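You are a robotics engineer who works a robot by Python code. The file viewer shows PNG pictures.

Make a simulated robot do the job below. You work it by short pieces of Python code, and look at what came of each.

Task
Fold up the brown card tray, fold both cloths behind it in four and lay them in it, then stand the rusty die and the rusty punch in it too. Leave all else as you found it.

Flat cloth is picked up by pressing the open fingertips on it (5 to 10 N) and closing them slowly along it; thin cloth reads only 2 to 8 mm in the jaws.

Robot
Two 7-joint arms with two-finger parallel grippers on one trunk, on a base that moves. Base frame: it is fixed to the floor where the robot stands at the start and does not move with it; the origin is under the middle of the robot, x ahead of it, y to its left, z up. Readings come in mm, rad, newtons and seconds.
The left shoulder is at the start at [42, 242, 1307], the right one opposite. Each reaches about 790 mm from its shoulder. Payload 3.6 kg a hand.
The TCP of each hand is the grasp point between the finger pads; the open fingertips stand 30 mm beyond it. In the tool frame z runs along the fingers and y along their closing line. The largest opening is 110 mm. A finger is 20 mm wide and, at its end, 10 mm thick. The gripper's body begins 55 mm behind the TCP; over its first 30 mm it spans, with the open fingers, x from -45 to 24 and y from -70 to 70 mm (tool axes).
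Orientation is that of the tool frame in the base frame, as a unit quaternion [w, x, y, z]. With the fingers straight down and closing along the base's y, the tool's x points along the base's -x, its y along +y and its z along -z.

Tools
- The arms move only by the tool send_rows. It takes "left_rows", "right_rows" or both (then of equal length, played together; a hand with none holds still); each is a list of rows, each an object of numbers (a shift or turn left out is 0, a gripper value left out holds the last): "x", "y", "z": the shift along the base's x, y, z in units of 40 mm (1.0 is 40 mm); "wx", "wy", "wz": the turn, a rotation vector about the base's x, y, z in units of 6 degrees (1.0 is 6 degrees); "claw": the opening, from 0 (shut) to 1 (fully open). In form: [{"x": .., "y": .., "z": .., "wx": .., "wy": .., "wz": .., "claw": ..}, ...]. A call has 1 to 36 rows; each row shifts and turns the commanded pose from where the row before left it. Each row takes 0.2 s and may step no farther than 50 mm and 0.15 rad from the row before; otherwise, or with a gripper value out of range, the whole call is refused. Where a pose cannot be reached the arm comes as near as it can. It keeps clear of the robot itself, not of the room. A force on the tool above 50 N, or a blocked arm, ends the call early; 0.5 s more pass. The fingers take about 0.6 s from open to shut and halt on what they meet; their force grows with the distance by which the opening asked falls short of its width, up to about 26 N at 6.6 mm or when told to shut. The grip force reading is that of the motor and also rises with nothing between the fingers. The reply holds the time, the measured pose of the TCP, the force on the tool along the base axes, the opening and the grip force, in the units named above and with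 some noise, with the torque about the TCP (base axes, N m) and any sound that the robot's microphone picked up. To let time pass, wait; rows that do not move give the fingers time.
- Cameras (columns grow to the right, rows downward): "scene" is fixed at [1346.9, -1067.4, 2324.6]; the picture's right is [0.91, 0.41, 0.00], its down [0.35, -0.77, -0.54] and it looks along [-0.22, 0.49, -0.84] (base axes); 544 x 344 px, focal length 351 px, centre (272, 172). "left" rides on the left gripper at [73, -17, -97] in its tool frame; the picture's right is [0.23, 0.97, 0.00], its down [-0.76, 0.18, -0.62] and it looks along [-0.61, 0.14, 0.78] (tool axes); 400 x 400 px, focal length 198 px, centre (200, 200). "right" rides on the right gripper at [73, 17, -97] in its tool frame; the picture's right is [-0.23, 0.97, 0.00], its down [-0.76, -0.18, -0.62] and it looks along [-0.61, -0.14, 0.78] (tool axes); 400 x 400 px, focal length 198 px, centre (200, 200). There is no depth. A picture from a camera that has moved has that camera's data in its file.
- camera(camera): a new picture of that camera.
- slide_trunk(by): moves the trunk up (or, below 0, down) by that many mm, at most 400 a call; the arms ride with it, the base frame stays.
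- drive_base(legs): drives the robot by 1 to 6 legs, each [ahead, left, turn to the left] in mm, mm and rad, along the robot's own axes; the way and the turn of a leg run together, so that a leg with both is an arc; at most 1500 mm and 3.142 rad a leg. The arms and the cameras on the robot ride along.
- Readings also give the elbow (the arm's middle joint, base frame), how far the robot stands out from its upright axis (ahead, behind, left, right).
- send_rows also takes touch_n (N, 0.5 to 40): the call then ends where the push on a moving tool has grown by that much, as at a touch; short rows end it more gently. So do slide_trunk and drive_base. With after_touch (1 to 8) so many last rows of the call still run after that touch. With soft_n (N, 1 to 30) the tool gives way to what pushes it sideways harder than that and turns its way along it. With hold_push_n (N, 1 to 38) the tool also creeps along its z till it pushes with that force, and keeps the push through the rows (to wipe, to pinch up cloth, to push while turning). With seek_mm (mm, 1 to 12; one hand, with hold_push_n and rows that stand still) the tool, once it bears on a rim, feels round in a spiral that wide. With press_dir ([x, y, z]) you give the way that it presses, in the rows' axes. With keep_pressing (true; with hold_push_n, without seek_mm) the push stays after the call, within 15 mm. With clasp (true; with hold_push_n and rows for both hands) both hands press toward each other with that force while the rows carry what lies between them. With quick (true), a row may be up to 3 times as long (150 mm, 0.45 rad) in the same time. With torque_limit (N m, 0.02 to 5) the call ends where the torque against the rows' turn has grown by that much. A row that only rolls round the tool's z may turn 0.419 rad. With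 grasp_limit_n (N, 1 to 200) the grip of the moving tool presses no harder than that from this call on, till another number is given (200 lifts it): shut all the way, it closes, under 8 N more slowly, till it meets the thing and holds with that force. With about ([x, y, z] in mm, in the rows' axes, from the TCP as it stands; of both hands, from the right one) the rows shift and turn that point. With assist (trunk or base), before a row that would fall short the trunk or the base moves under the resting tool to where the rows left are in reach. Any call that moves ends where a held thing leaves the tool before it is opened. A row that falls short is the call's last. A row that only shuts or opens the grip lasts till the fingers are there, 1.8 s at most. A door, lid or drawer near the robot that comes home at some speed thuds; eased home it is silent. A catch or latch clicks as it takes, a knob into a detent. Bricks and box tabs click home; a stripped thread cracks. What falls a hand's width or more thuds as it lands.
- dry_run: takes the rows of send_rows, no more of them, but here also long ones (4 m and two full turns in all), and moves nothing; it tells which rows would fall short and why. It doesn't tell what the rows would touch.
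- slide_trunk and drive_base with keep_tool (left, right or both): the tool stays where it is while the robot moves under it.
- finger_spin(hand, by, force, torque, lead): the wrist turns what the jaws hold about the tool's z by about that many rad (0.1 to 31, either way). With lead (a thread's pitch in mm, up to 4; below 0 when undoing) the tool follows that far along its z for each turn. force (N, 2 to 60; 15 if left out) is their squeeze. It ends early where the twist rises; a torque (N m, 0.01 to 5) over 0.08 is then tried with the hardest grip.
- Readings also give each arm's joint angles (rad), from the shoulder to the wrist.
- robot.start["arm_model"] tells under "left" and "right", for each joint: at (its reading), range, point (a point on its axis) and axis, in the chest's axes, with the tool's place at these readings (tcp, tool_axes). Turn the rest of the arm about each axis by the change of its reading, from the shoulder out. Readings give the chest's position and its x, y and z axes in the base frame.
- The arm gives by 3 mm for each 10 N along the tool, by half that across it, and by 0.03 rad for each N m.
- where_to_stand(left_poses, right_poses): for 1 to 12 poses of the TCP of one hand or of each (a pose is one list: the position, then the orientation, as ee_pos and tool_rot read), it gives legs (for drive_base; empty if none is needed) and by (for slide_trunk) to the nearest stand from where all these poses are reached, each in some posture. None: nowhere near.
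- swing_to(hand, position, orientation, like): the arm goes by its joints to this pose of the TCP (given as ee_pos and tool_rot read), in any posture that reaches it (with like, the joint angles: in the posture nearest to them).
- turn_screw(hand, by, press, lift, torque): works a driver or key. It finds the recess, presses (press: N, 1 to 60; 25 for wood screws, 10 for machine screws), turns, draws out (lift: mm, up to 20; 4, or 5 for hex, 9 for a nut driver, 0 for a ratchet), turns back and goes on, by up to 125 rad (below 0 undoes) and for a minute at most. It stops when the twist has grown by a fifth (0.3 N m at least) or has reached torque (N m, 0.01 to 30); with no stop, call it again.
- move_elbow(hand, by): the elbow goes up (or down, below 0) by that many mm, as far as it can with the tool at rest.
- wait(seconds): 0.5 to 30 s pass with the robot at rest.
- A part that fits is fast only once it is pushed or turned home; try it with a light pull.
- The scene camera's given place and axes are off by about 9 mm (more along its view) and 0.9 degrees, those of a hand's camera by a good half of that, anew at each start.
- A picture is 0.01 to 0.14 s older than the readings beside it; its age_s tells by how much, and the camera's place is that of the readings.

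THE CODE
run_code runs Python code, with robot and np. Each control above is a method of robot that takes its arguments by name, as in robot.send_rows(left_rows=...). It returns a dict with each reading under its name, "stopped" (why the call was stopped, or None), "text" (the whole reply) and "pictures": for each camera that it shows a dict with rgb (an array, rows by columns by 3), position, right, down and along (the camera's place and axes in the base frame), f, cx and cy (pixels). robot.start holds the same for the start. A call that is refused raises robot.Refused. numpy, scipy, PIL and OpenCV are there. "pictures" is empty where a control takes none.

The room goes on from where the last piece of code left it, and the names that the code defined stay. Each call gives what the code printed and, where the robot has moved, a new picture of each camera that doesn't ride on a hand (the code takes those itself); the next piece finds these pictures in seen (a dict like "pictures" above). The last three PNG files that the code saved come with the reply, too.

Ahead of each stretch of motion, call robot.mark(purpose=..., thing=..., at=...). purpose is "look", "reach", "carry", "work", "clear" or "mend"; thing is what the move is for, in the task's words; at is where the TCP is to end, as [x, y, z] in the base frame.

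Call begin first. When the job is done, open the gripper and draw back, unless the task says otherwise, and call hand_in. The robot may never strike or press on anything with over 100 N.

Request:
begin()

```text
The code runs in /workdir/runs/start0.
t: 0.0
left_ee_pos: [412.5, 38.6, 940.3]
left_tool_rot: [0.0, -0.003, 1.0, 0.002]
left_force: [0.0, 0.0, 0.0]
left_moment: [0.0, 0.0, 0.0]
left_gripper_width: 110.0
left_grasp_force: 0.1
left_joint angles: [0.675, 0.126, -0.887, 1.613, 1.504, -2.435, 1.897]
left_elbow: [237.2, 259.1, 1063.0]
right_ee_pos: [421.0, -377.6, 954.0]
right_tool_rot: [-0.001, -0.005, 1.0, 0.002]
right_force: [0.0, 0.0, 0.0]
right_moment: [0.0, 0.0, 0.0]
right_gripper_width: 110.0
right_grasp_force: 0.1
right_joint angles: [0.782, 1.08, -0.981, 1.726, 1.717, -1.737, 1.08]
right_elbow: [165.0, -506.0, 1191.9]
trunk travel left (down, up): [-422.0, 341.0]
robot x, y, heading: [-2.9, -0.1, 0.001]
stands out: [480.0, 270.0, 320.0, 580.0]
chest position: [22.4, -0.3, 1308.3]
chest axes: [[0.9981, 0.0, -0.061], [0.0, 1.0, 0.0002], [0.061, -0.0002, 0.9981]]
at 0 s; pictures: scene
```

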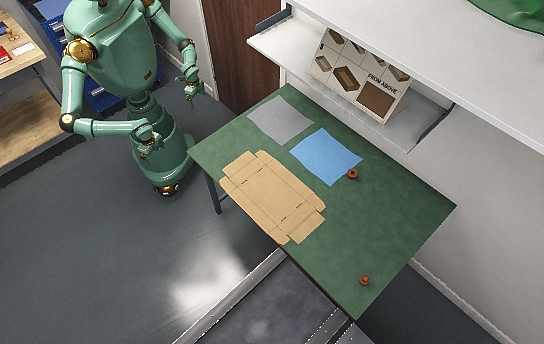

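```python
from PIL import Image
import json
print(robot.start.keys())
print(robot.start['arm_model'])
def save(p,name,scale=1,box=None):
    im=Image.fromarray(np.asarray(p['rgb']).astype(np.uint8))
    if box: im=im.crop(box)
    if scale!=1: im=im.resize((int(im.width*scale),int(im.height*scale)),Image.LANCZOS)
    im.save(name)
P={}
for c in ['scene','left','right']:
    r=robot.camera(camera=c)
    p=r['pictures'][c]; P[c]=p
    print(c,{k:v for k,v in p.items() if k!='rgb'})
save(P['scene'],'s.png',4,(170,10,470,330))
save(P['left'],'l.png',2)
save(P['right'],'r.png',2)
```

```text
dict_keys(['stopped', 'text', 't', 'left_ee_pos', 'left_tool_rot', 'left_force', 'left_moment', 'left_gripper_width', 'left_grasp_force', 'left_joint angles', 'left_elbow', 'right_ee_pos', 'right_tool_rot', 'right_force', 'right_moment', 'right_gripper_width', 'right_grasp_force', 'right_joint angles', 'right_elbow', 'trunk travel left (down, up)', 'robot x, y, heading', 'stands out', 'chest position', 'chest axes', 'pictures', 'arm_model'])
{'left': {'at': [0.67457, 0.12636, -0.8875, 1.61268, 1.50378, -2.43491, 1.89717], 'range': [[-1.15192, 2.96706], [-0.40143, 2.56563], [-2.56563, 2.56563], [0.03491, 2.51327], [-2.86234, 2.86234], [-2.86234, 2.86234], [-3.00197, 3.00197]], 'point': [[19.5, 173.9, 0.2], [19.5, 241.9, 0.2], [77.5, 253.7, -72.3], [229.0, 258.8, -232.2], [296.4, 190.2, -222.0], [399.7, 38.6, -153.4], [403.0, 38.8, -208.3]], 'axis': [[0.0, -1.0, 0.0002], [0.7807, 0.0001, 0.6249], [-0.62, -0.1258, 0.7745], [-0.5557, -0.6264, -0.5466], [-0.5274, 0.7739, -0.3506], [-0.8513, 0.27, 0.45], [-0.0609, -0.0029, 0.9981]], 'slides': [False, False, False, False, False, False, False], 'tcp': [411.2, 39.2, -343.0], 'tool_axes': [[-0.9981, -0.0076, -0.0609], [-0.0078, 1.0, 0.0024], [0.0609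, 0.0029, -0.9981]]}, 'right': {'at': [0.78226, 1.08036, -0.9814, 1.727, 1.7174, -1.73573, 1.07949], 'range': [[-1.15192, 2.96706], [-0.40143, 2.56563], [-2.56563, 2.56563], [0.03491, 2.51327], [-2.86234, 2.86234], [-2.86234, 2.86234], [-3.00197, 3.00197]], 'point': [[19.4, -173.4, 0.3], [19.4, -241.5, 0.3], [50.5, -324.0, -31.0], [149.7, -505.3, -107.6], [241.6, -480.7, -124.7], [407.7, -378.1, -139.2], [411.0, -377.8, -194.1]], 'axis': [[0.0, -1.0, 0.0002], [-0.709, -0.0001, -0.7052], [0.3322, -0.8822, -0.3338], [0.2435, -0.2617, 0.9339], [0.8485, 0.5239, -0.0744], [0.7961, -0.3992, -0.4548], [0.0598, 0.0037, -0.9982]], 'slides': [False, False, False, False, False, False, False], 'tcp': [419.1, -377.3, -328.9], 'tool_axes': [[-0.9982, -0.0097, -0.0599], [-0.0099, 0.9999, 0.0031], [0.0598, 0.0037, -0.9982]]}}
scene {'position': array([ 1346.9, -1067.4,  2324.6]), 'right': array([0.9102, 0.4142, 0.    ]), 'down': array([ 0.3481, -0.765 , -0.5418]), 'along': array([-0.2244,  0.4932, -0.8405]), 'f': 351.2, 'cx': 272.0, 'cy': 172.0, 'age_s': 0.095}
left {'position': array([ 339. ,   20.9, 1038.3]), 'right': array([-0.2352,  0.972 ,  0.0039]), 'down': array([0.7602, 0.1815, 0.6238]), 'along': array([ 0.6056,  0.1496, -0.7816]), 'f': 197.9, 'cx': 200.0, 'cy': 200.0, 'age_s': 0.115}
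right {'position': array([ 346.9, -361.5, 1052.9]), 'right': array([0.2173, 0.9761, 0.0045]), 'down': array([ 0.7641, -0.1729,  0.6215]), 'along': array([ 0.6074, -0.1315, -0.7835]), 'f': 197.9, 'cx': 200.0, 'cy': 200.0, 'age_s': 0.1}
at 0 s; pictures: s.png, l.png, r.png
```

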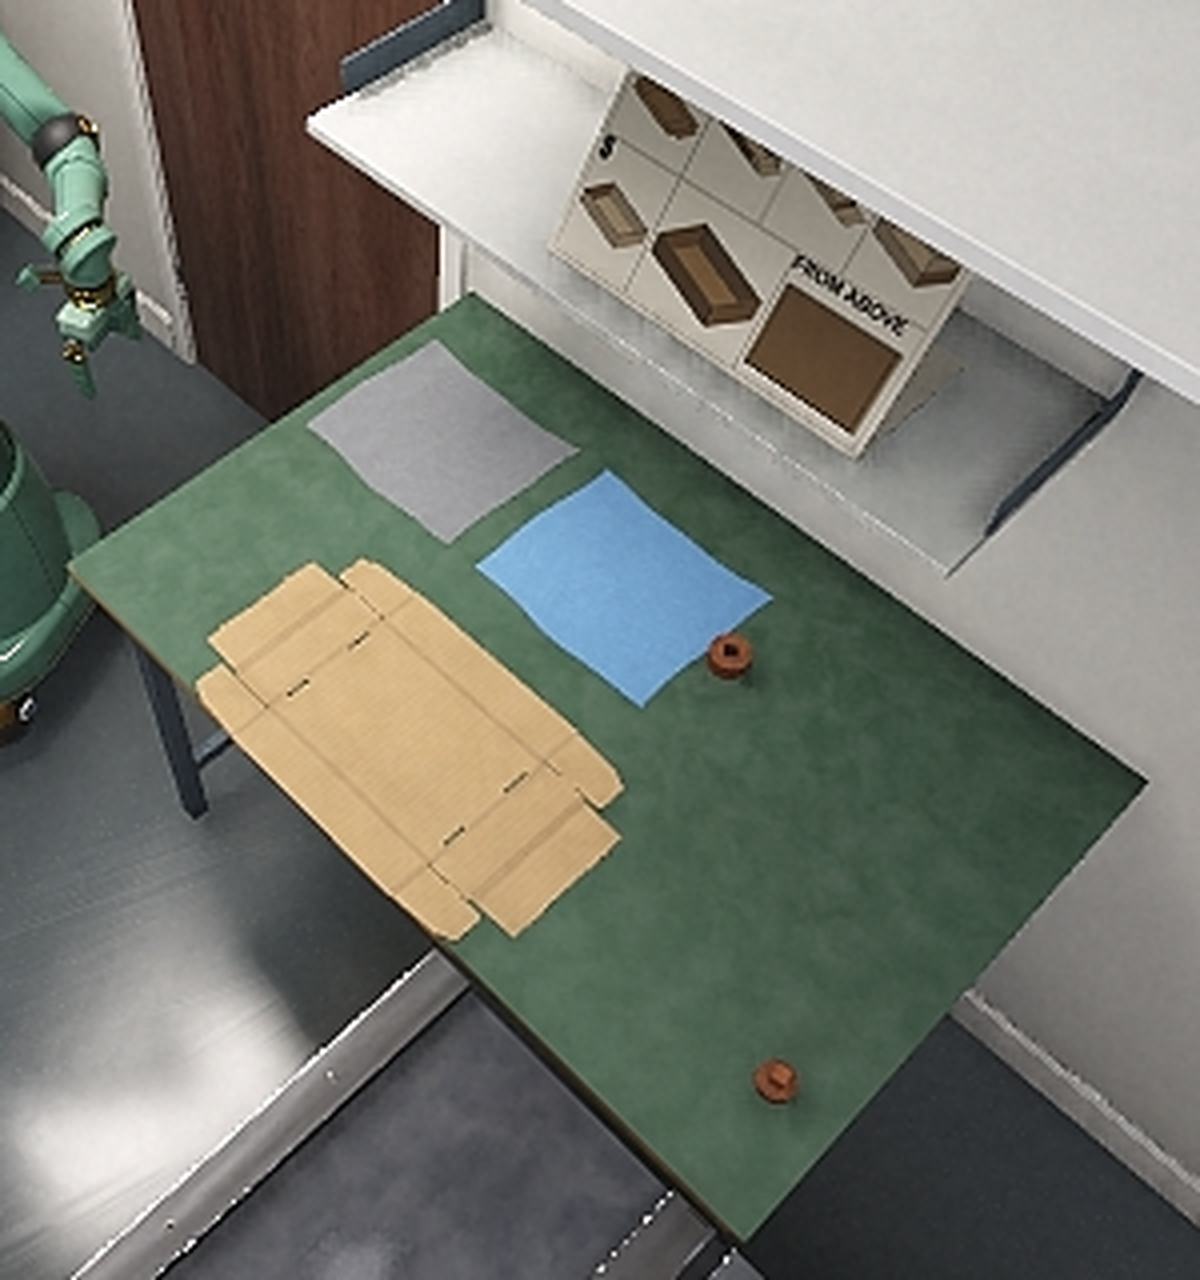

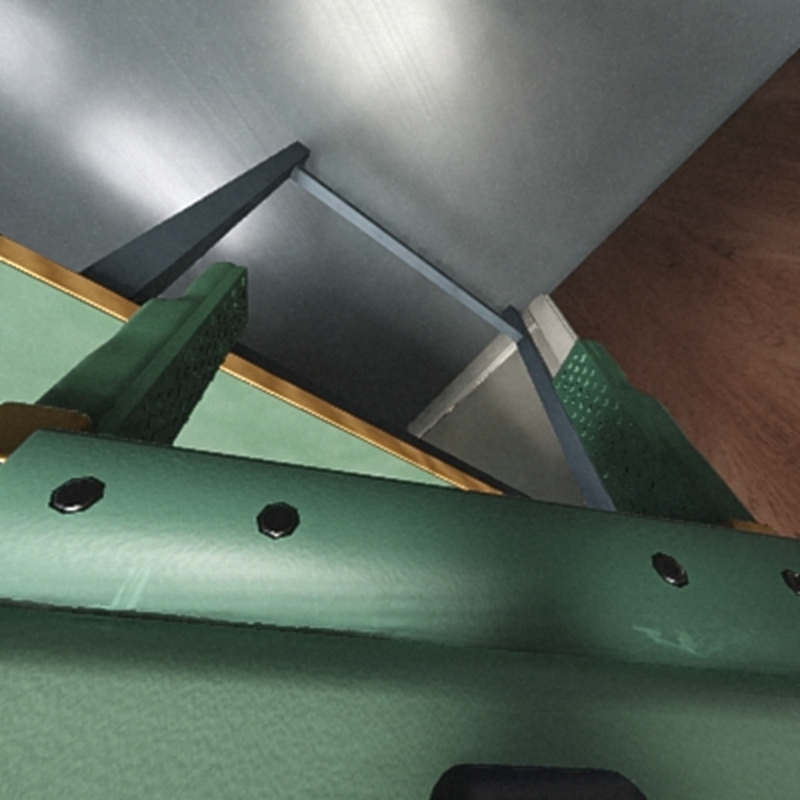

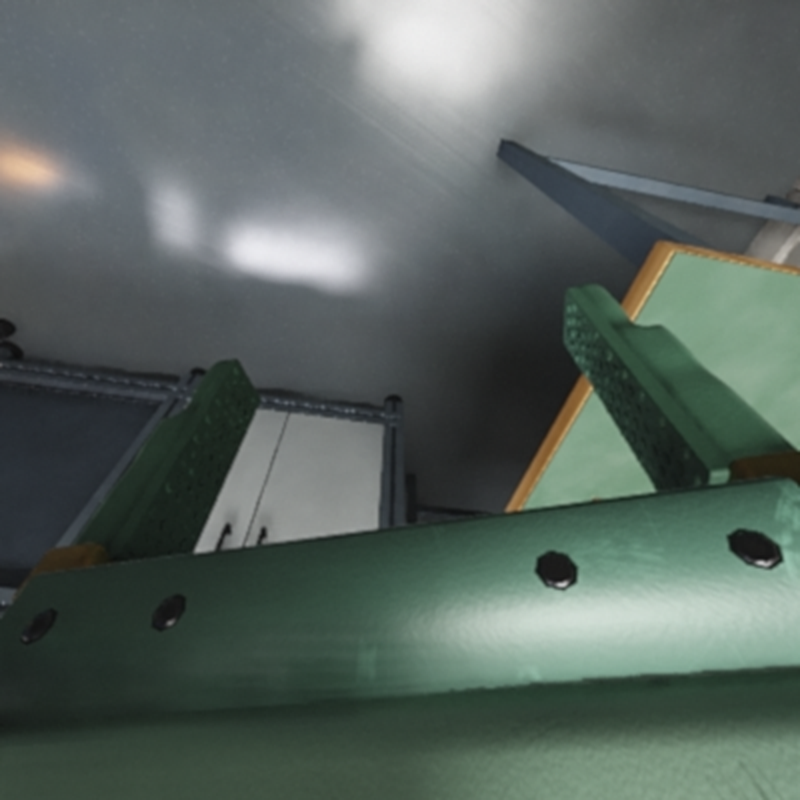

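```python
def ray(p,u,v):
    d=np.array(p['along'])+np.array(p['right'])*(u-p['cx'])/p['f']+np.array(p['down'])*(v-p['cy'])/p['f']
    return np.array(p['position']),d/np.linalg.norm(d)
def onz(p,u,v,z):
    o,d=ray(p,u,v); return o+d*(z-o[2])/d[2]
def proj(p,X):
    d=np.array(X,float)-p['position']; z=d@p['along']
    return np.array([p['cx']+p['f']*(d@p['right'])/z,p['cy']+p['f']*(d@p['down'])/z])
def tri(rs):
    A=np.zeros((3,3));b=np.zeros(3)
    for o,d in rs:
        M=np.eye(3)-np.outer(d,d);A+=M;b+=M@o
    X=np.linalg.solve(A,b)
    return X,[np.linalg.norm(np.cross(X-o,d)) for o,d in rs]
S=P['scene']
print(tri([ray(S,170+70/4,10+563/4),ray(P['right'],672/2,251/2)]))
def sp(u,v,z): return onz(S,170+u/4,10+v/4,z).round(0)
for z in [750,800,850]:
    print(z,[sp(*q,z)[:2] for q in [(70,563),(472,293),(1147,779),(745,1240)]])
# average several scene frames
ims=[robot.camera(camera='scene')['pictures']['scene']['rgb'].astype(float) for i in range(8)]
Sav=dict(S);Sav['rgb']=np.mean(ims,0)
save(Sav,'s.png',3)
save(Sav,'s2.png',8,(295,15,425,135))
save(Sav,'s3.png',8,(210,140,335,255))
```

```text
(array([ 463.79372788, -221.56216002,  795.44724489]), [np.float64(11.572637609172943), np.float64(11.572637609172977)])
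750 [array([ 441., -210.]), array([741., 511.]), array([1854.,   63.]), array([1554., -669.])]
800 [array([ 470., -237.]), array([760., 461.]), array([1838.,   27.]), array([1548., -682.])]
850 [array([ 499., -264.]), array([779., 411.]), array([1822.,   -9.]), array([1541., -695.])]
at 0 s; pictures: s.png, s2.png, s3.png
```

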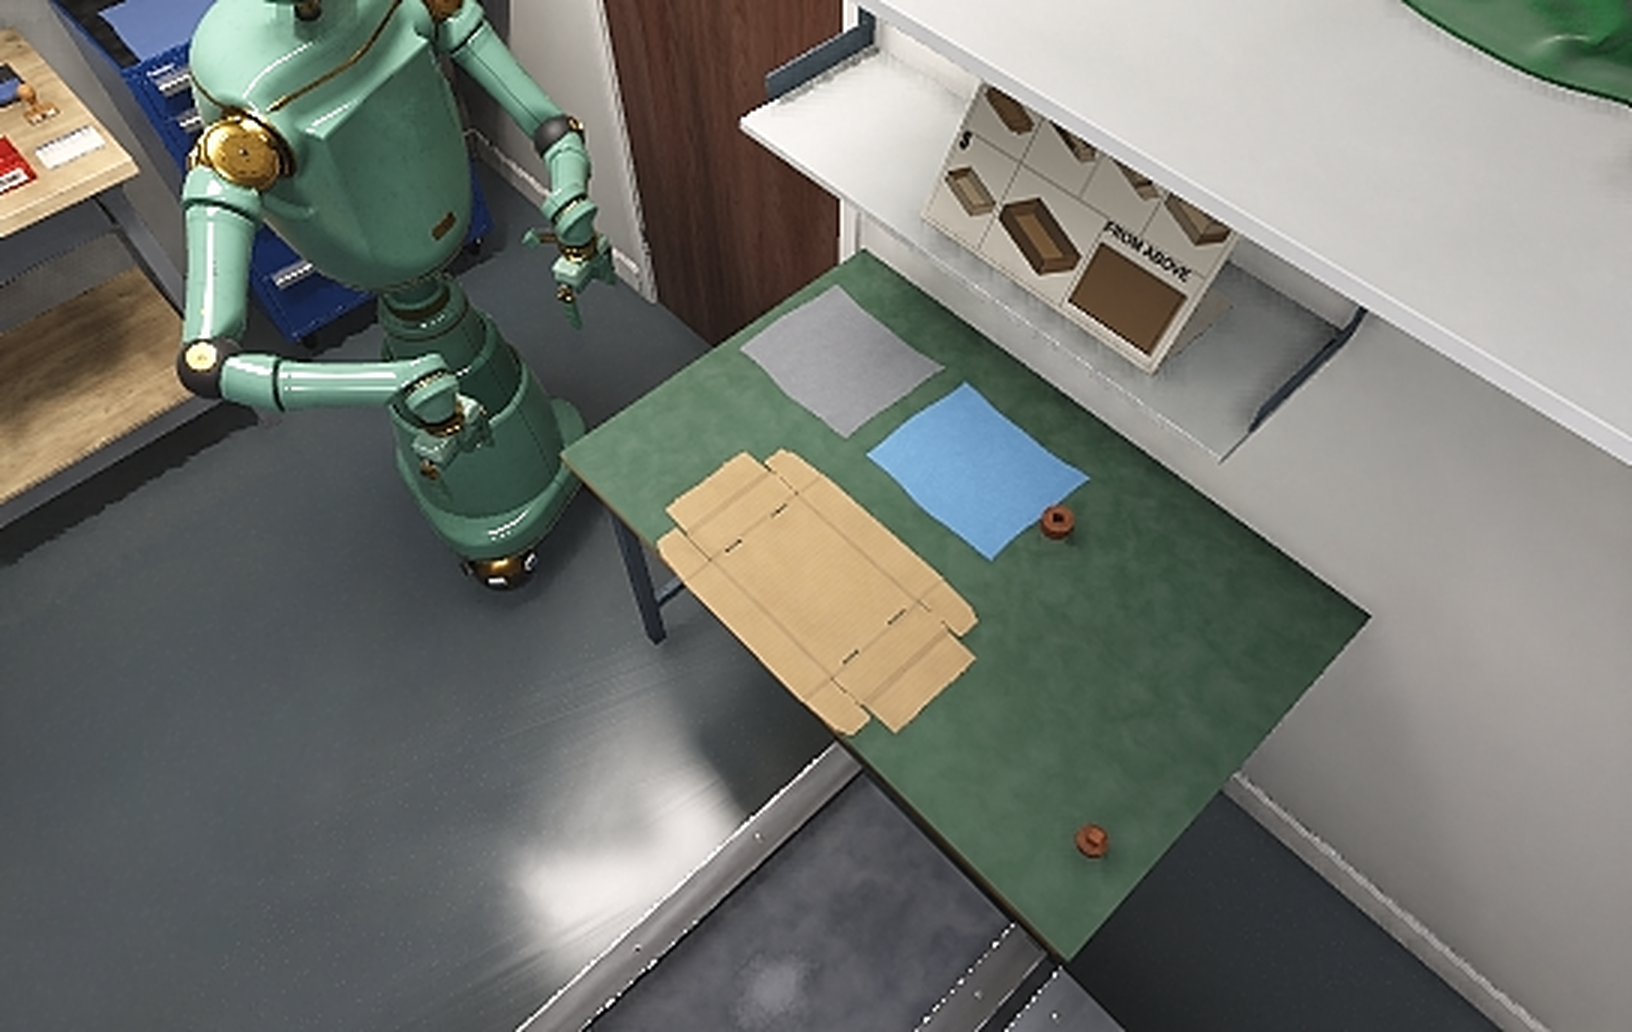

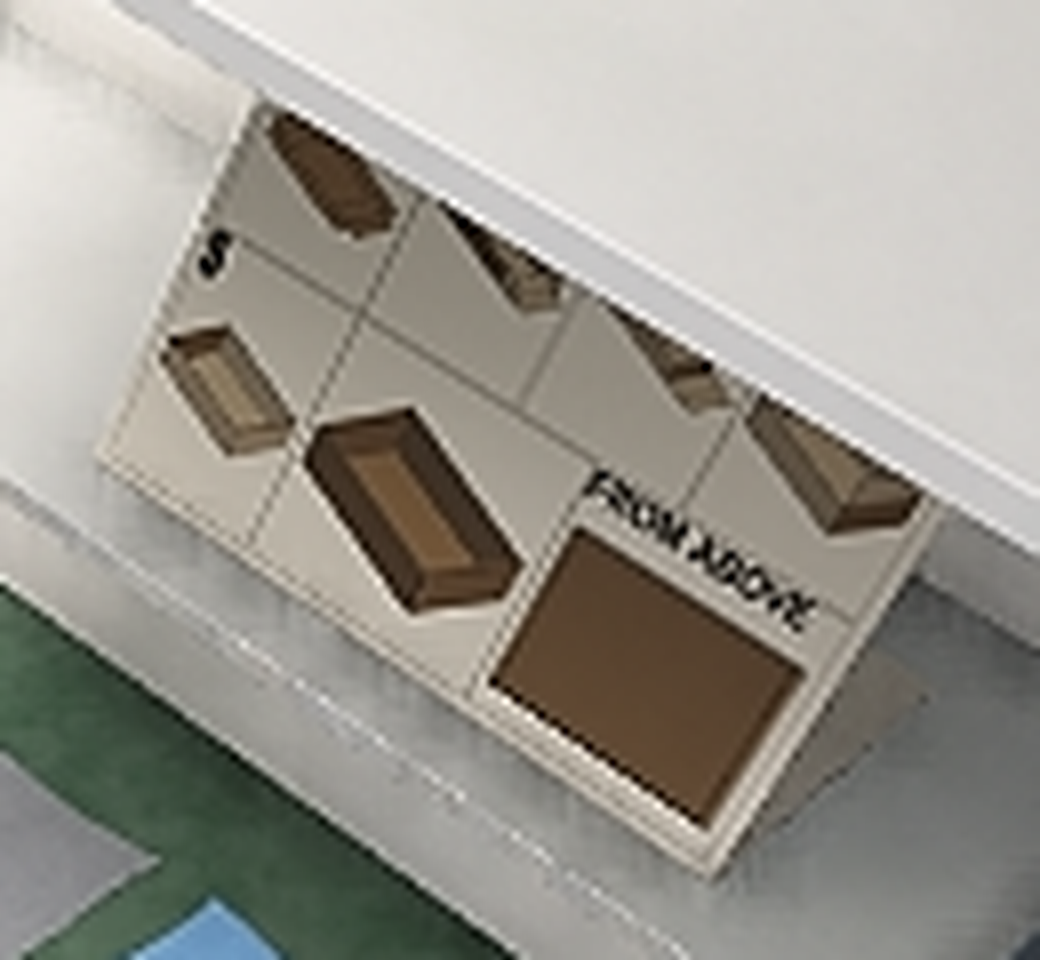

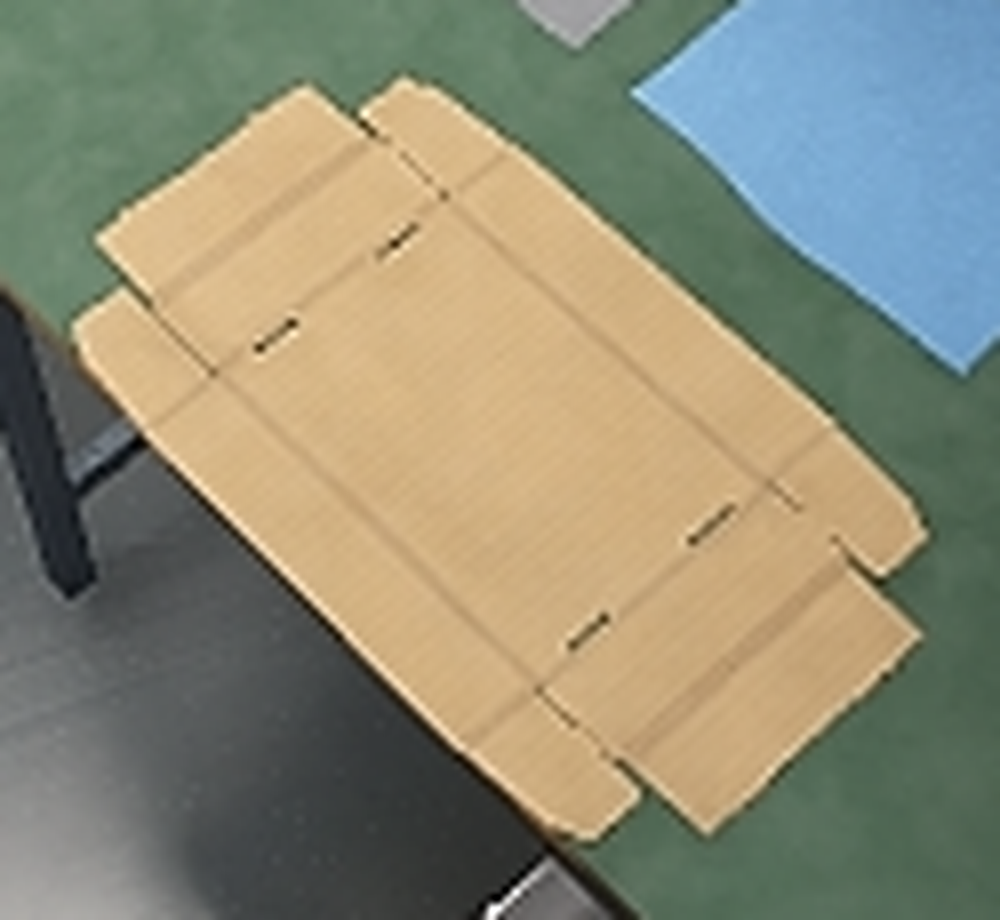

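```python
import cv2
from PIL import ImageDraw
def ortho(p,O,ex,ey,xr,yr,z,res=1.0,grid=50,name='o.png'):
    # picture right=ex, up=ey
    xs=np.arange(xr[0],xr[1],res);ys=np.arange(yr[1],yr[0],-res)
    X,Y=np.meshgrid(xs,ys)
    W=np.array([O[0],O[1],z])+X[...,None]*np.array([ex[0],ex[1],0])+Y[...,None]*np.array([ey[0],ey[1],0])
    d=W-p['position'];zz=d@p['along']
    u=p['cx']+p['f']*(d@p['right'])/zz-0.5;v=p['cy']+p['f']*(d@p['down'])/zz-0.5
    u[zz<=0]=-10
    im=cv2.remap(np.asarray(p['rgb']).astype(np.float32),u.astype(np.float32),v.astype(np.float32),cv2.INTER_CUBIC)
    im=Image.fromarray(np.clip(im,0,255).astype(np.uint8))
    if grid:
        dr=ImageDraw.Draw(im,'RGBA')
        for x in np.arange(np.ceil(xr[0]/grid)*grid,xr[1],grid):
            c=(x-xr[0])/res;dr.line([(c,0),(c,im.height)],fill=(255,255,255,50));dr.text((c+2,2),str(int(x)),fill=(255,255,0))
        for y in np.arange(np.ceil(yr[0]/grid)*grid,yr[1],grid):
            c=(yr[1]-y)/res;dr.line([(0,c),(im.width,c)],fill=(255,255,255,50));dr.text((2,c+2),str(int(y)),fill=(255,255,0))
    if name: im.save(name)
    return im
a=np.arctan2(-682+237,1548-470);print(np.degrees(a))
tx=np.array([np.cos(a),np.sin(a)]);ty=np.array([-np.sin(a),np.cos(a)])
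TO=np.array([467,-234.])
ortho(Sav,TO,tx,ty,(-100,1300),(-300,850),795,1.0,50,'o.png')
ortho(Sav,TO,tx,ty,(-900,1500),(-1200,900),0,2.0,100,'o2.png')
```

```text
-22.430907848274877
at 0 s; pictures: o.png, o2.png
```

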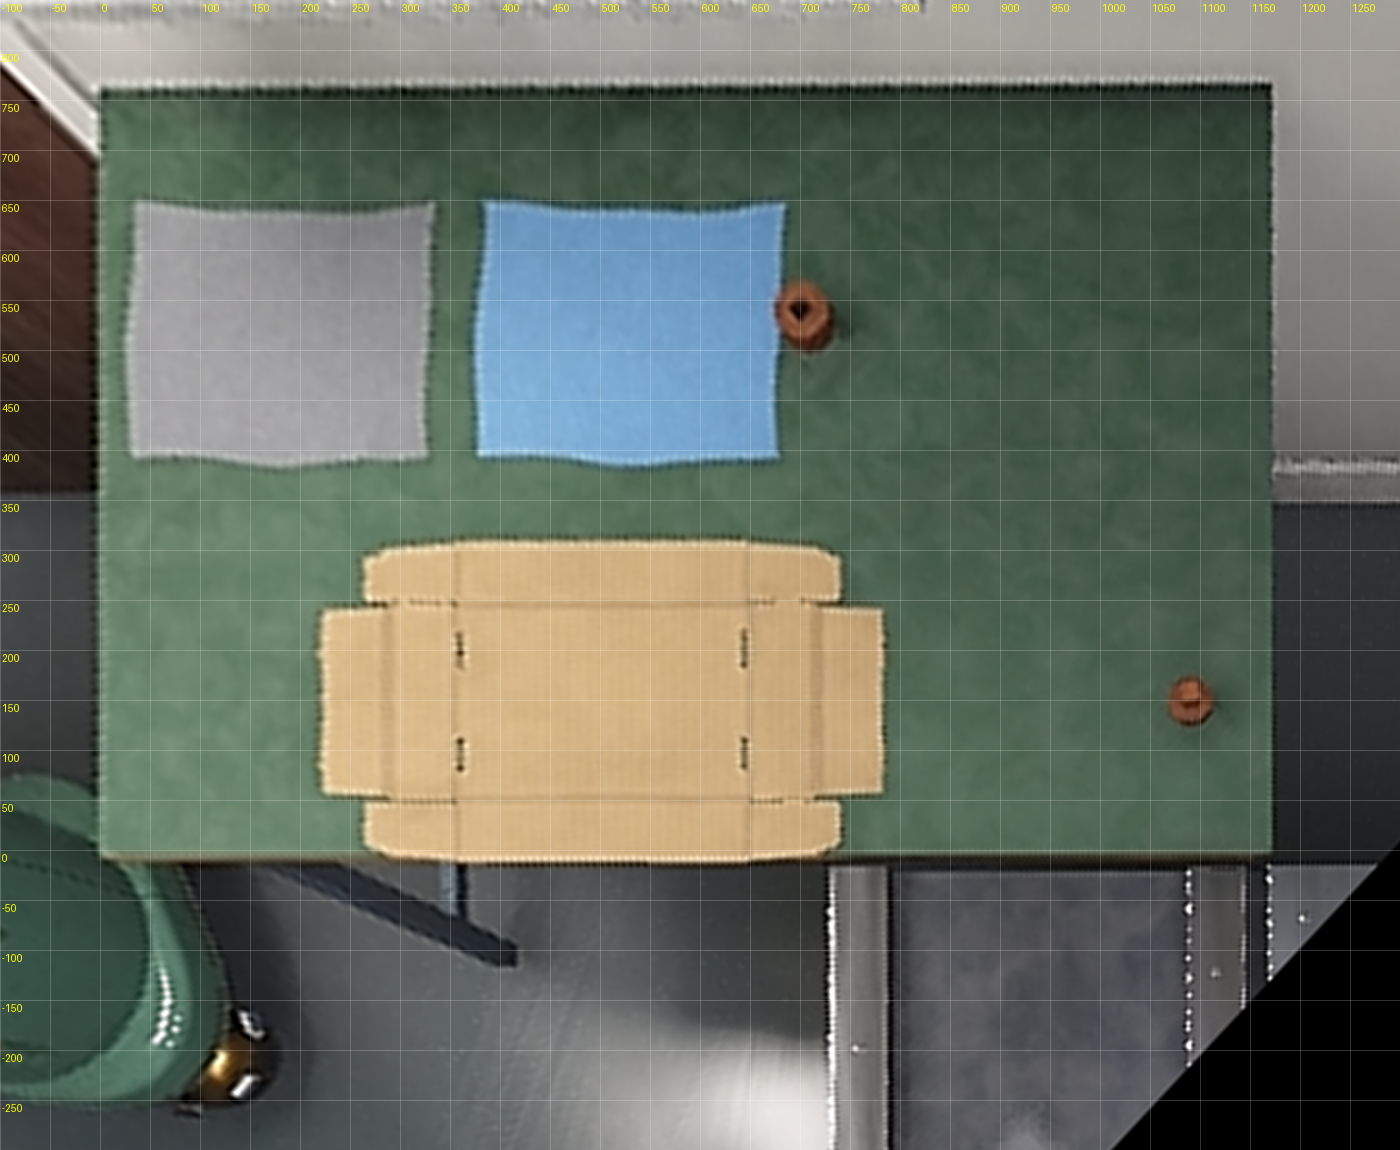

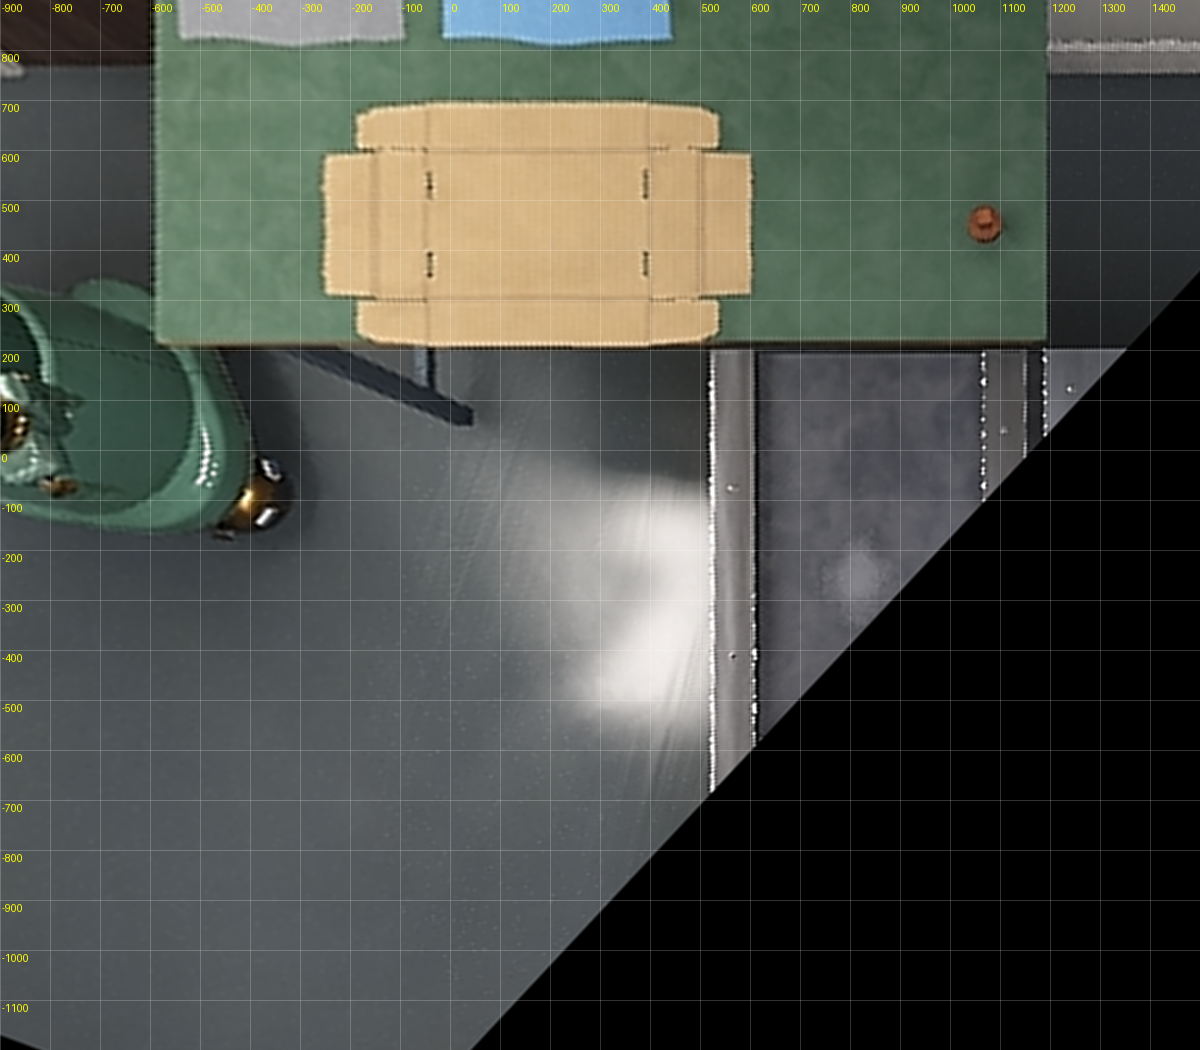

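```python
def toT(X): 
    d=np.array(X[:2])-TO; return np.array([d@tx,d@ty]+([X[2]] if len(X)>2 else []))
def frT(u,v,z=None):
    q=TO+u*tx+v*ty
    return q if z is None else np.array([q[0],q[1],z])
R=P['right']
ims=[robot.camera(camera='right')['pictures']['right']['rgb'].astype(float) for i in range(6)]
Rav=dict(R);Rav['rgb']=np.mean(ims,0)
save(Rav,'r.png',5,(0,140,260,300))
for q in [(393,400),(196,372),(505,145),(410,480),(5,330),(10,352)]:
    print(q,toT(onz(R,q[0]/2,q[1]/2,0)).round(0))
print('robot',toT([0,0]))
ortho(Rav,TO,tx,ty,(-600,1500),(-1700,900),0,2.0,100,'o2.png')
```

```text
(393, 400) [764. -39.   0.]
(196, 372) [ 757. -680.    0.]
(505, 145) [-1. 92.  0.]
(410, 480) [1160.   95.    0.]
(5, 330) [  695. -1215.     0.]
(10, 352) [  776. -1233.     0.]
robot [-520.95409592   38.10288625]
at 0 s; pictures: r.png, o2.png
```

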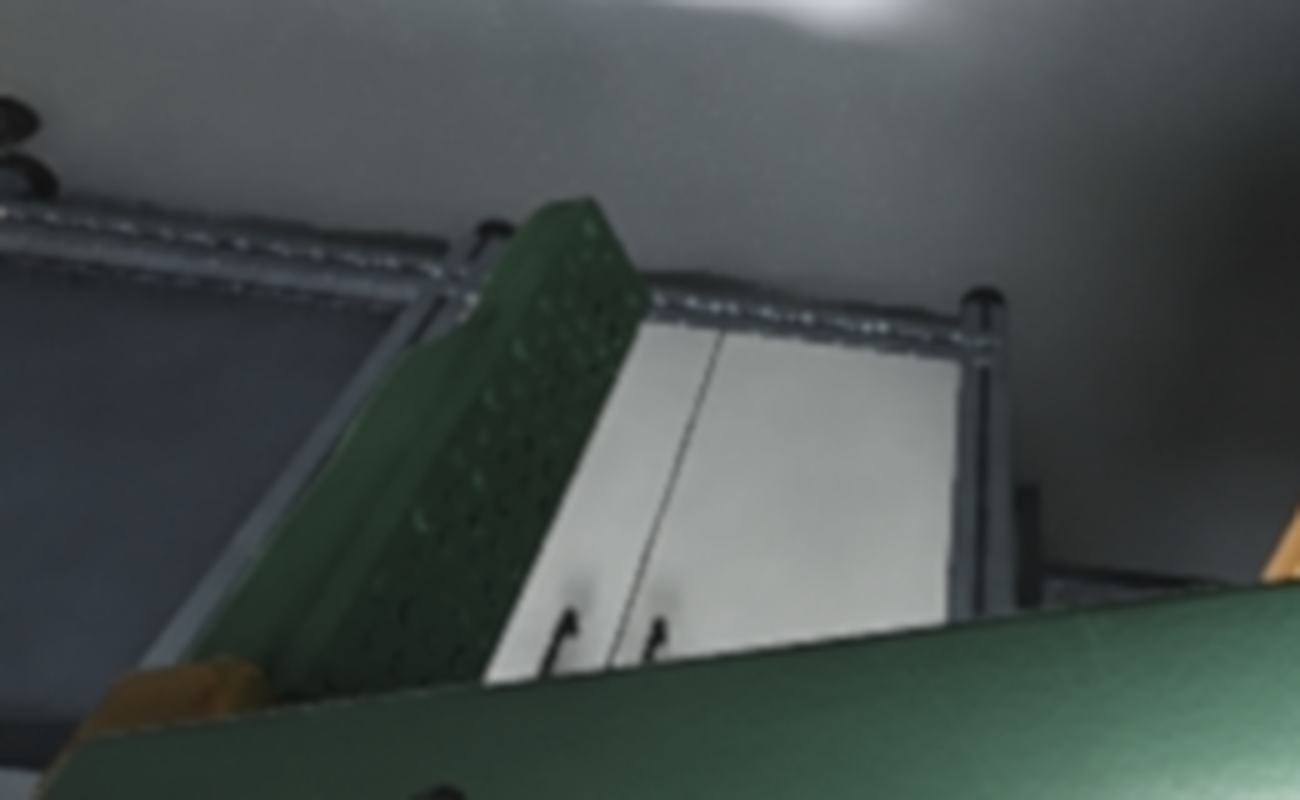

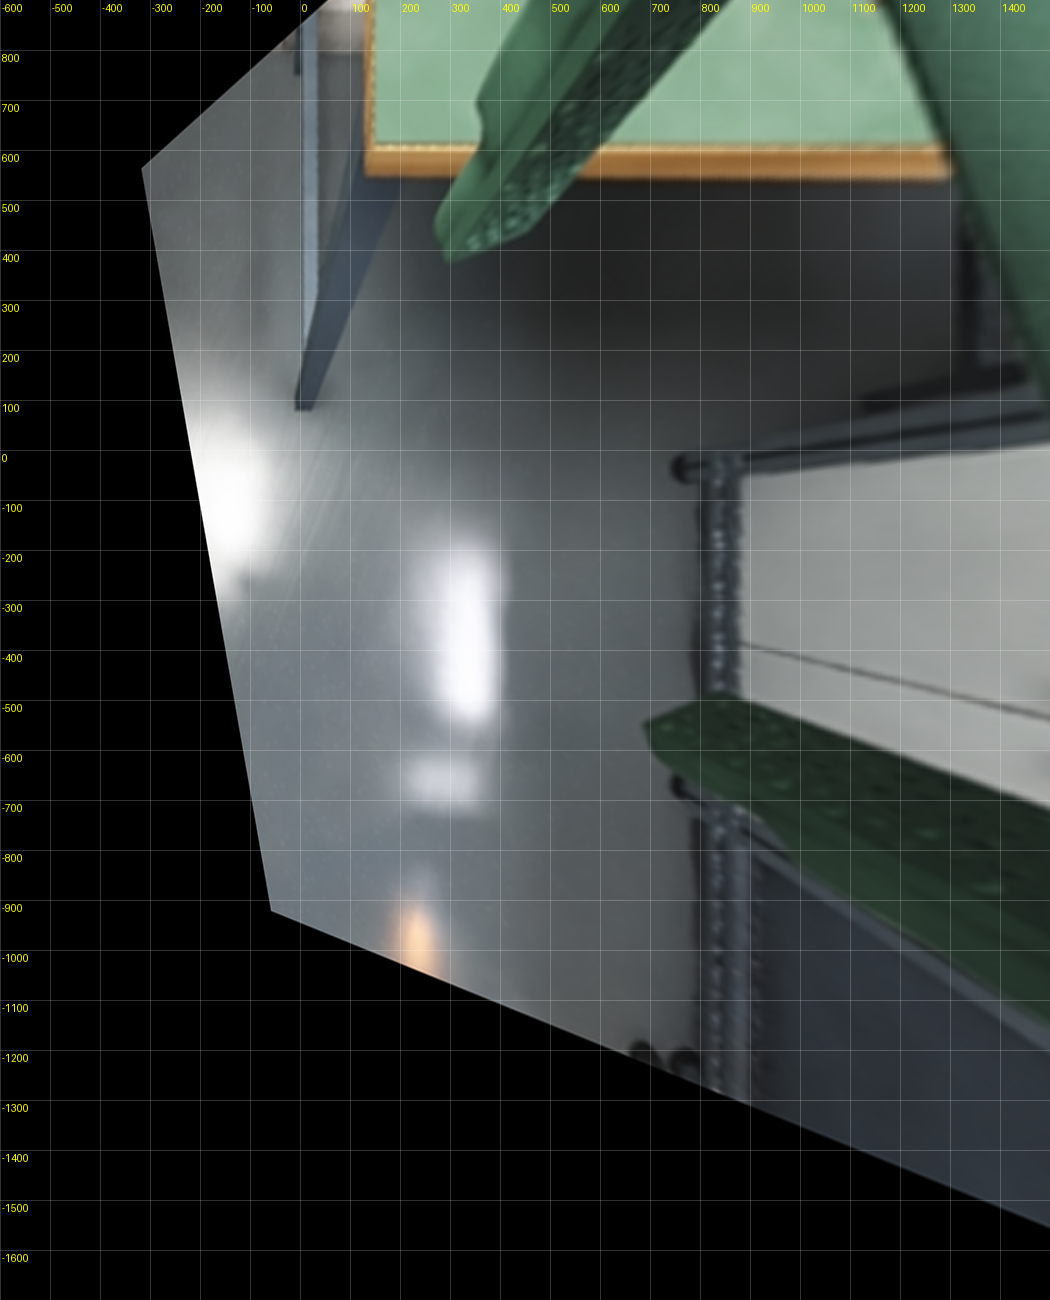

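```python
def onv(p,u,v,vv):
    o,d=ray(p,u,v); n=np.array([ty[0],ty[1],0]); t=(vv-toT(o)[1])/(d@n); return toT(o+t*d)
for q in [(880,45),(1350,325),(862,8),(1363,310),(845,205)]:
    print(q,onv(S,q[0]/3,q[1]/3,785).round(0))
for z in [1000,1050,1100,1150,1200,1250]:
    print(z,[toT(onz(S,q[0]/3,q[1]/3,z)).round(0)[:2] for q in [(741,118),(1222,458),(880,45),(1350,325)]])
for z in [1300,1400,1500,1600]:
    print(z,[toT(onz(S,q[0]/3,q[1]/3,z)).round(0)[:2] for q in [(870,0),(1632,450)]])
from scipy.spatial.transform import Rotation as Rot
RT=np.array([[tx[0],ty[0],0],[tx[1],ty[1],0],[0,0,1]])  # table->base
def quat(Rm):
    q=Rot.from_matrix(Rm).as_quat(); return [q[3],q[0],q[1],q[2]]
def mat(q): return Rot.from_quat([q[1],q[2],q[3],q[0]]).as_matrix()
def toolR(z,x):
    z=np.array(z,float);z/=np.linalg.norm(z);x=np.array(x,float);x-=z*(x@z);x/=np.linalg.norm(x)
    return np.column_stack([x,np.cross(z,x),z])
D=toolR([0,0,-1],[0,-1,0])
def pose(p,Rt): return [float(v) for v in list(frT(*p))+quat(RT@Rt)]
r=robot.where_to_stand(left_poses=[pose((380,630,825),D),pose((400,150,825),D)],right_poses=[pose((660,630,825),D),pose((600,150,825),D)])
print(r['text'])
```

```text
(880, 45) [ -10.  785. 1238.]
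(1350, 325) [ 899.  785. 1253.]
(862, 8) [ -57.  785. 1284.]
(1363, 310) [ 904.  785. 1285.]
(845, 205) [-84. 785. 842.]
1000 [array([-277.,  680.]), array([860., 682.]), array([-260., 1052.]), array([ 845., 1072.])]
1050 [array([-224.,  638.]), array([870., 640.]), array([-207.,  996.]), array([ 856., 1015.])]
1100 [array([-171.,  596.]), array([880., 597.]), array([-155.,  940.]), array([866., 959.])]
1150 [array([-118.,  554.]), array([891., 555.]), array([-102.,  883.]), array([877., 902.])]
1200 [array([-64., 512.]), array([901., 513.]), array([-50., 827.]), array([888., 845.])]
1250 [array([-11., 470.]), array([911., 471.]), array([  3., 771.]), array([899., 788.])]
1300 [array([-46., 793.]), array([1252.,  800.])]
1400 [array([ 69., 673.]), array([1240.,  679.])]
1500 [array([183., 553.]), array([1229.,  559.])]
1600 [array([298., 433.]), array([1217.,  438.])]
legs: None
by: None
at 0 s; pictures: scene
```

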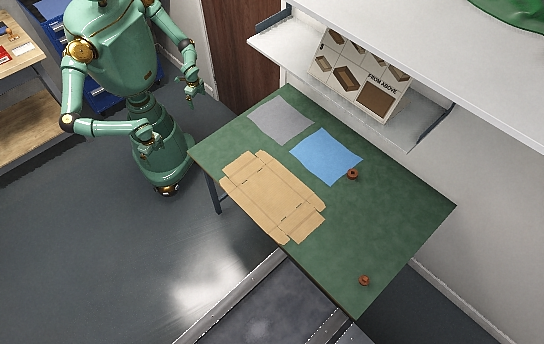

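```python
def wts(L=None,Rr=None):
    kw={}
    if L: kw['left_poses']=L
    if Rr: kw['right_poses']=Rr
    r=robot.where_to_stand(**kw)
    legs=r.get('legs');by=r.get('by')
    if legs is None: return None
    x,y,h=r0['robot x, y, heading']
    for a_,l_,t_ in legs:
        # approx arc
        n=50
        for i in range(n):
            hh=h+t_*(i+.5)/n
            x+=(a_*np.cos(hh)-l_*np.sin(hh))/n;y+=(a_*np.sin(hh)+l_*np.cos(hh))/n
        h+=t_
    return legs,by,toT([x,y]).round(0),round(np.degrees(h-a),1)
r0=robot.start
print(wts([pose((400,150,825),D)],[pose((600,150,825),D)]))
print(wts([pose((380,420,825),D)],[pose((660,420,825),D)]))
print(wts([pose((380,630,825),D)]))
print(wts([pose((50,630,825),D)]))
print(wts(None,[pose((660,630,825),D)]))
print(wts(None,[pose((1090,150,825),D)]))
```

```text
([[600.0, -450.0, 0.0], [0.0, 0.0, 0.524]], -100.0, array([ 203., -149.]), np.float64(52.5))
([[750.0, -525.0, 0.0], [0.0, 0.0, 1.047]], -200.0, array([ 370., -161.]), np.float64(82.5))
([[375.0, 225.0, 0.0], [0.0, 0.0, -0.524]], -300.0, array([-263.,  388.]), np.float64(-7.5))
([[150.0, 0.0, 0.0]], -300.0, array([-385.,   94.]), np.float64(22.5))
None
([[825.0, -600.0, 0.0], [0.0, 0.0, 1.047]], -200.0, array([ 468., -202.]), np.float64(82.5))
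at 0 s; pictures: scene
```

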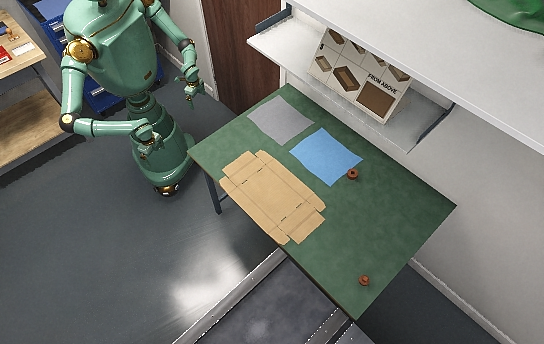

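```python
last=robot.start
def upd(r):
    global last
    last=r; return r
def baseT(r=None):
    r=r or last
    x,y,h=r['robot x, y, heading']; return toT([x,y]),h-a
def arc_leg(p0,h0,p1,h1):
    th=h1-h0;d=np.array(p1,float)-p0
    k=1 if abs(th)<1e-6 else (th/2)/np.sin(th/2)
    ang=-(h0+th/2);c,s=np.cos(ang),np.sin(ang)
    return [float(k*(c*d[0]-s*d[1])),float(k*(s*d[0]+c*d[1])),float(th)]
def hp(h,r=None):
    r=r or last
    return toT(r[h+'_ee_pos']),RT.T@mat(r[h+'_tool_rot'])
def fT(h,r=None):
    r=r or last
    return RT.T@np.array(r[h+'_force'])
def show(r=None):
    r=r or last
    print('t',r['t'],'stopped',r['stopped'],'base',baseT(r)[0].round(0),round(np.degrees(baseT(r)[1]),1),'chest',toT(r['chest position']).round(0))
    for h in ['left','right']:
        p,Rm=hp(h,r)
        print(' ',h,'tcp',p.round(1),'tip',(p+30*Rm[:,2]).round(1),'z',Rm[:,2].round(2),'x',Rm[:,0].round(2),'F',fT(h,r).round(1),'w',r[h+'_gripper_width'],'gf',r[h+'_grasp_force'])
    for ln in r['text'].split('\n'):
        if not ln.startswith(('t:','left_','right_','trunk','robot x','stands','chest','at ')): print('  >',ln)
p0,h0=baseT()
leg=arc_leg(p0,h0,(405,-300),np.pi/2);print(leg)
robot.mark(purpose='reach',thing='brown card tray',at=[float(v) for v in frT(366,112,940)])
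r=upd(robot.drive_base(legs=[leg]));show();print(r['text'])
def cam(c,n=4):
    ps=[robot.camera(camera=c)['pictures'][c] for i in range(n)]
    p=dict(ps[-1]);p['rgb']=np.mean([q['rgb'].astype(float) for q in ps],0);return p
def saver(p,name,scale=2):
    im=Image.fromarray(np.asarray(p['rgb']).astype(np.uint8)).rotate(180)
    im.resize((int(im.width*scale),int(im.height*scale)),Image.LANCZOS).save(name)
L1=cam('left');R1=cam('right');saver(L1,'l.png');saver(R1,'r.png')
```

```text
[250.09280732997271, -1017.0742394576467, 1.1783031306310634]
t 6.0 stopped None base [ 395. -291.] 90.4 chest [ 396. -270. 1308.]
  left tcp [353.7 119.4 940.7] tip [353.6 119.4 910.7] z [-0. -0. -1.] x [ 0.01 -1.    0.  ] F [-0.3 -0.2 -0.1] w 110.0 gf 0.1
  right tcp [770.4 131.2 954.3] tip [770.3 131.1 924.3] z [-0. -0. -1.] x [ 0.02 -1.    0.  ] F [0.3 0.1 0.2] w 110.0 gf 0.0
  > cut short: leg 1
t: 6.0
left_ee_pos: [839.5, -258.6, 940.7]
left_tool_rot: [-0.001, -0.562, 0.827, 0.001]
left_force: [-0.4, -0.1, -0.1]
left_moment: [0.01, -0.06, 0.0]
left_gripper_width: 110.0
left_grasp_force: 0.1
left_joint angles: [0.675, 0.127, -0.888, 1.614, 1.506, -2.436, 1.899]
left_elbow: [571.0, -338.8, 1063.1]
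right_ee_pos: [1229.2, -406.7, 954.3]
right_tool_rot: [-0.002, -0.563, 0.827, 0.001]
right_force: [0.3, 0.0, 0.2]
right_moment: [0.0, 0.04, -0.01]
right_gripper_width: 110.0
right_grasp_force: 0.0
right_joint angles: [0.782, 1.08, -0.981, 1.726, 1.719, -1.737, 1.079]
right_elbow: [1252.0, -691.8, 1192.1]
trunk travel left (down, up): [-422.0, 341.0]
robot x, y, heading: [720.9, -653.5, 1.186]
stands out: [480.0, 310.0, 320.0, 580.0]
chest position: [729.7, -634.6, 1308.3]
chest axes: [[0.3745, 0.9252, -0.0609], [-0.9269, 0.3752, -0.0003], [0.0226, 0.0566, 0.9981]]
cut short: leg 1
at 6 s; pictures: scene, l.png, r.png
```

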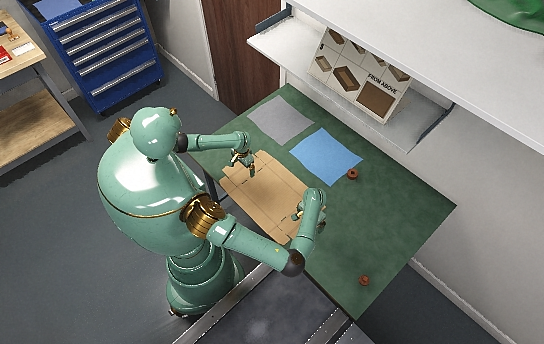

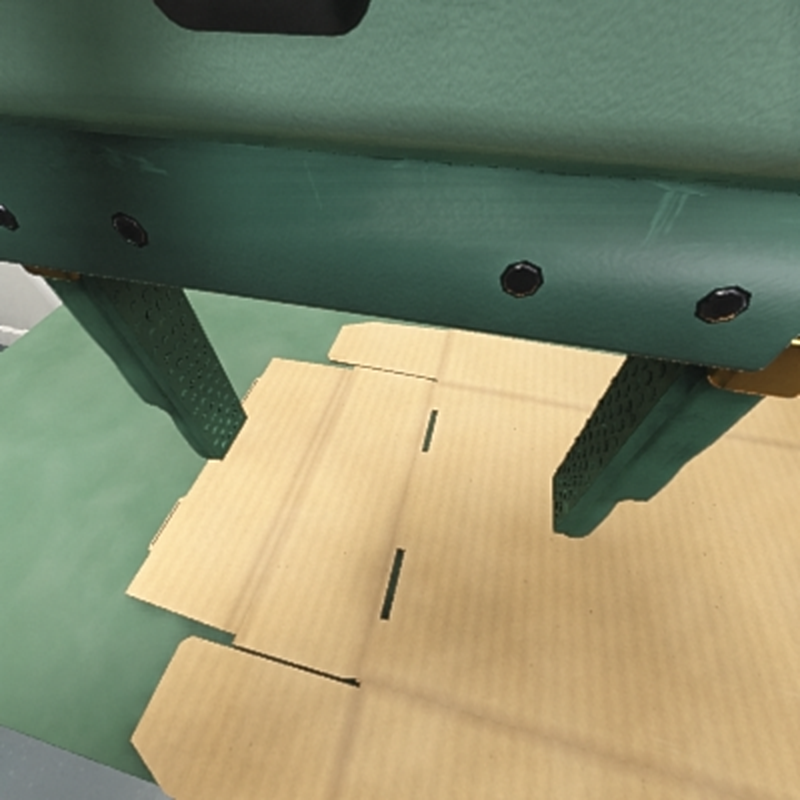

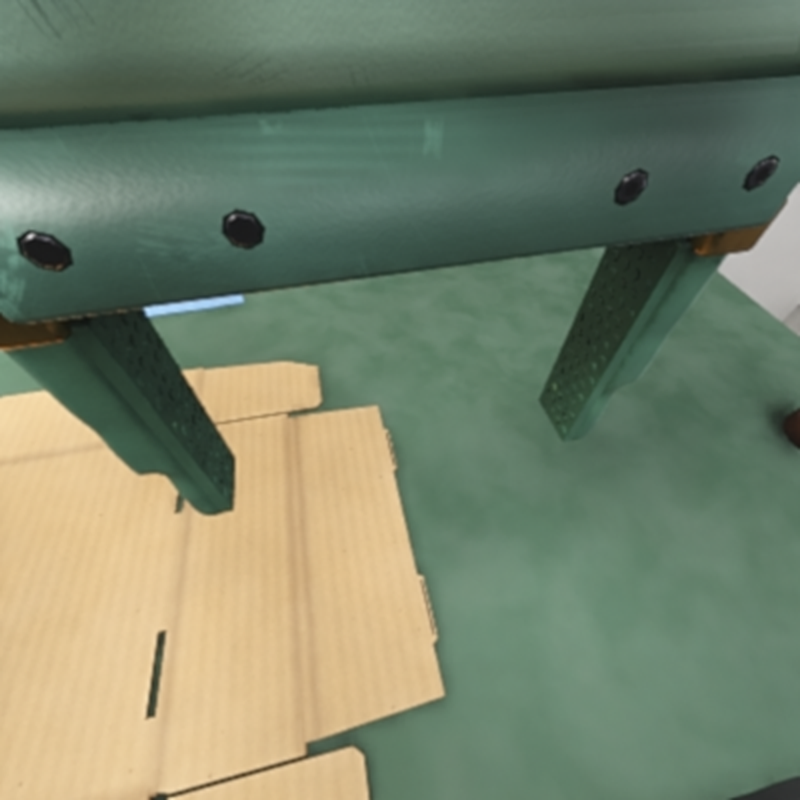

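```python
S2=cam('scene',6)
save(S2,'s.png',4,(90,90,390,344))
print(tri([ray(L1,400-361/2,400-684/2),ray(S,210+215/8,140+372/8)]))
print(tri([ray(R1,400-379/2,400-406/2),ray(S,210+923/8,140+633/8)]))
print(tri([ray(R1,400-444/2,400-695/2),ray(S,210+708/8,140+836/8)]))
print(tri([ray(L1,400-126/2,400-594/2),ray(S,210+96/8,140+239/8)]))
ortho(L1,TO,tx,ty,(150,700),(-20,380),795,0.5,50,'l.png')
ortho(R1,TO,tx,ty,(400,950),(-20,450),795,0.5,50,'r.png')
```

```text
(array([ 809.52531434, -316.82995143,  783.64031562]), [np.float64(0.3257197600317368), np.float64(0.3257197600316058)])
(array([1279.68677941, -309.430683  ,  809.15851468]), [np.float64(5.155900832225981), np.float64(5.155900832226089)])
(array([1210.58273629, -474.16268079,  782.56884436]), [np.float64(0.5840114150185067), np.float64(0.5840114150185597)])
(array([ 693.03104673, -263.29472483,  801.38113869]), [np.float64(6.866399878093651), np.float64(6.866399878093427)])
at 6 s; pictures: s.png, l.png, r.png
```

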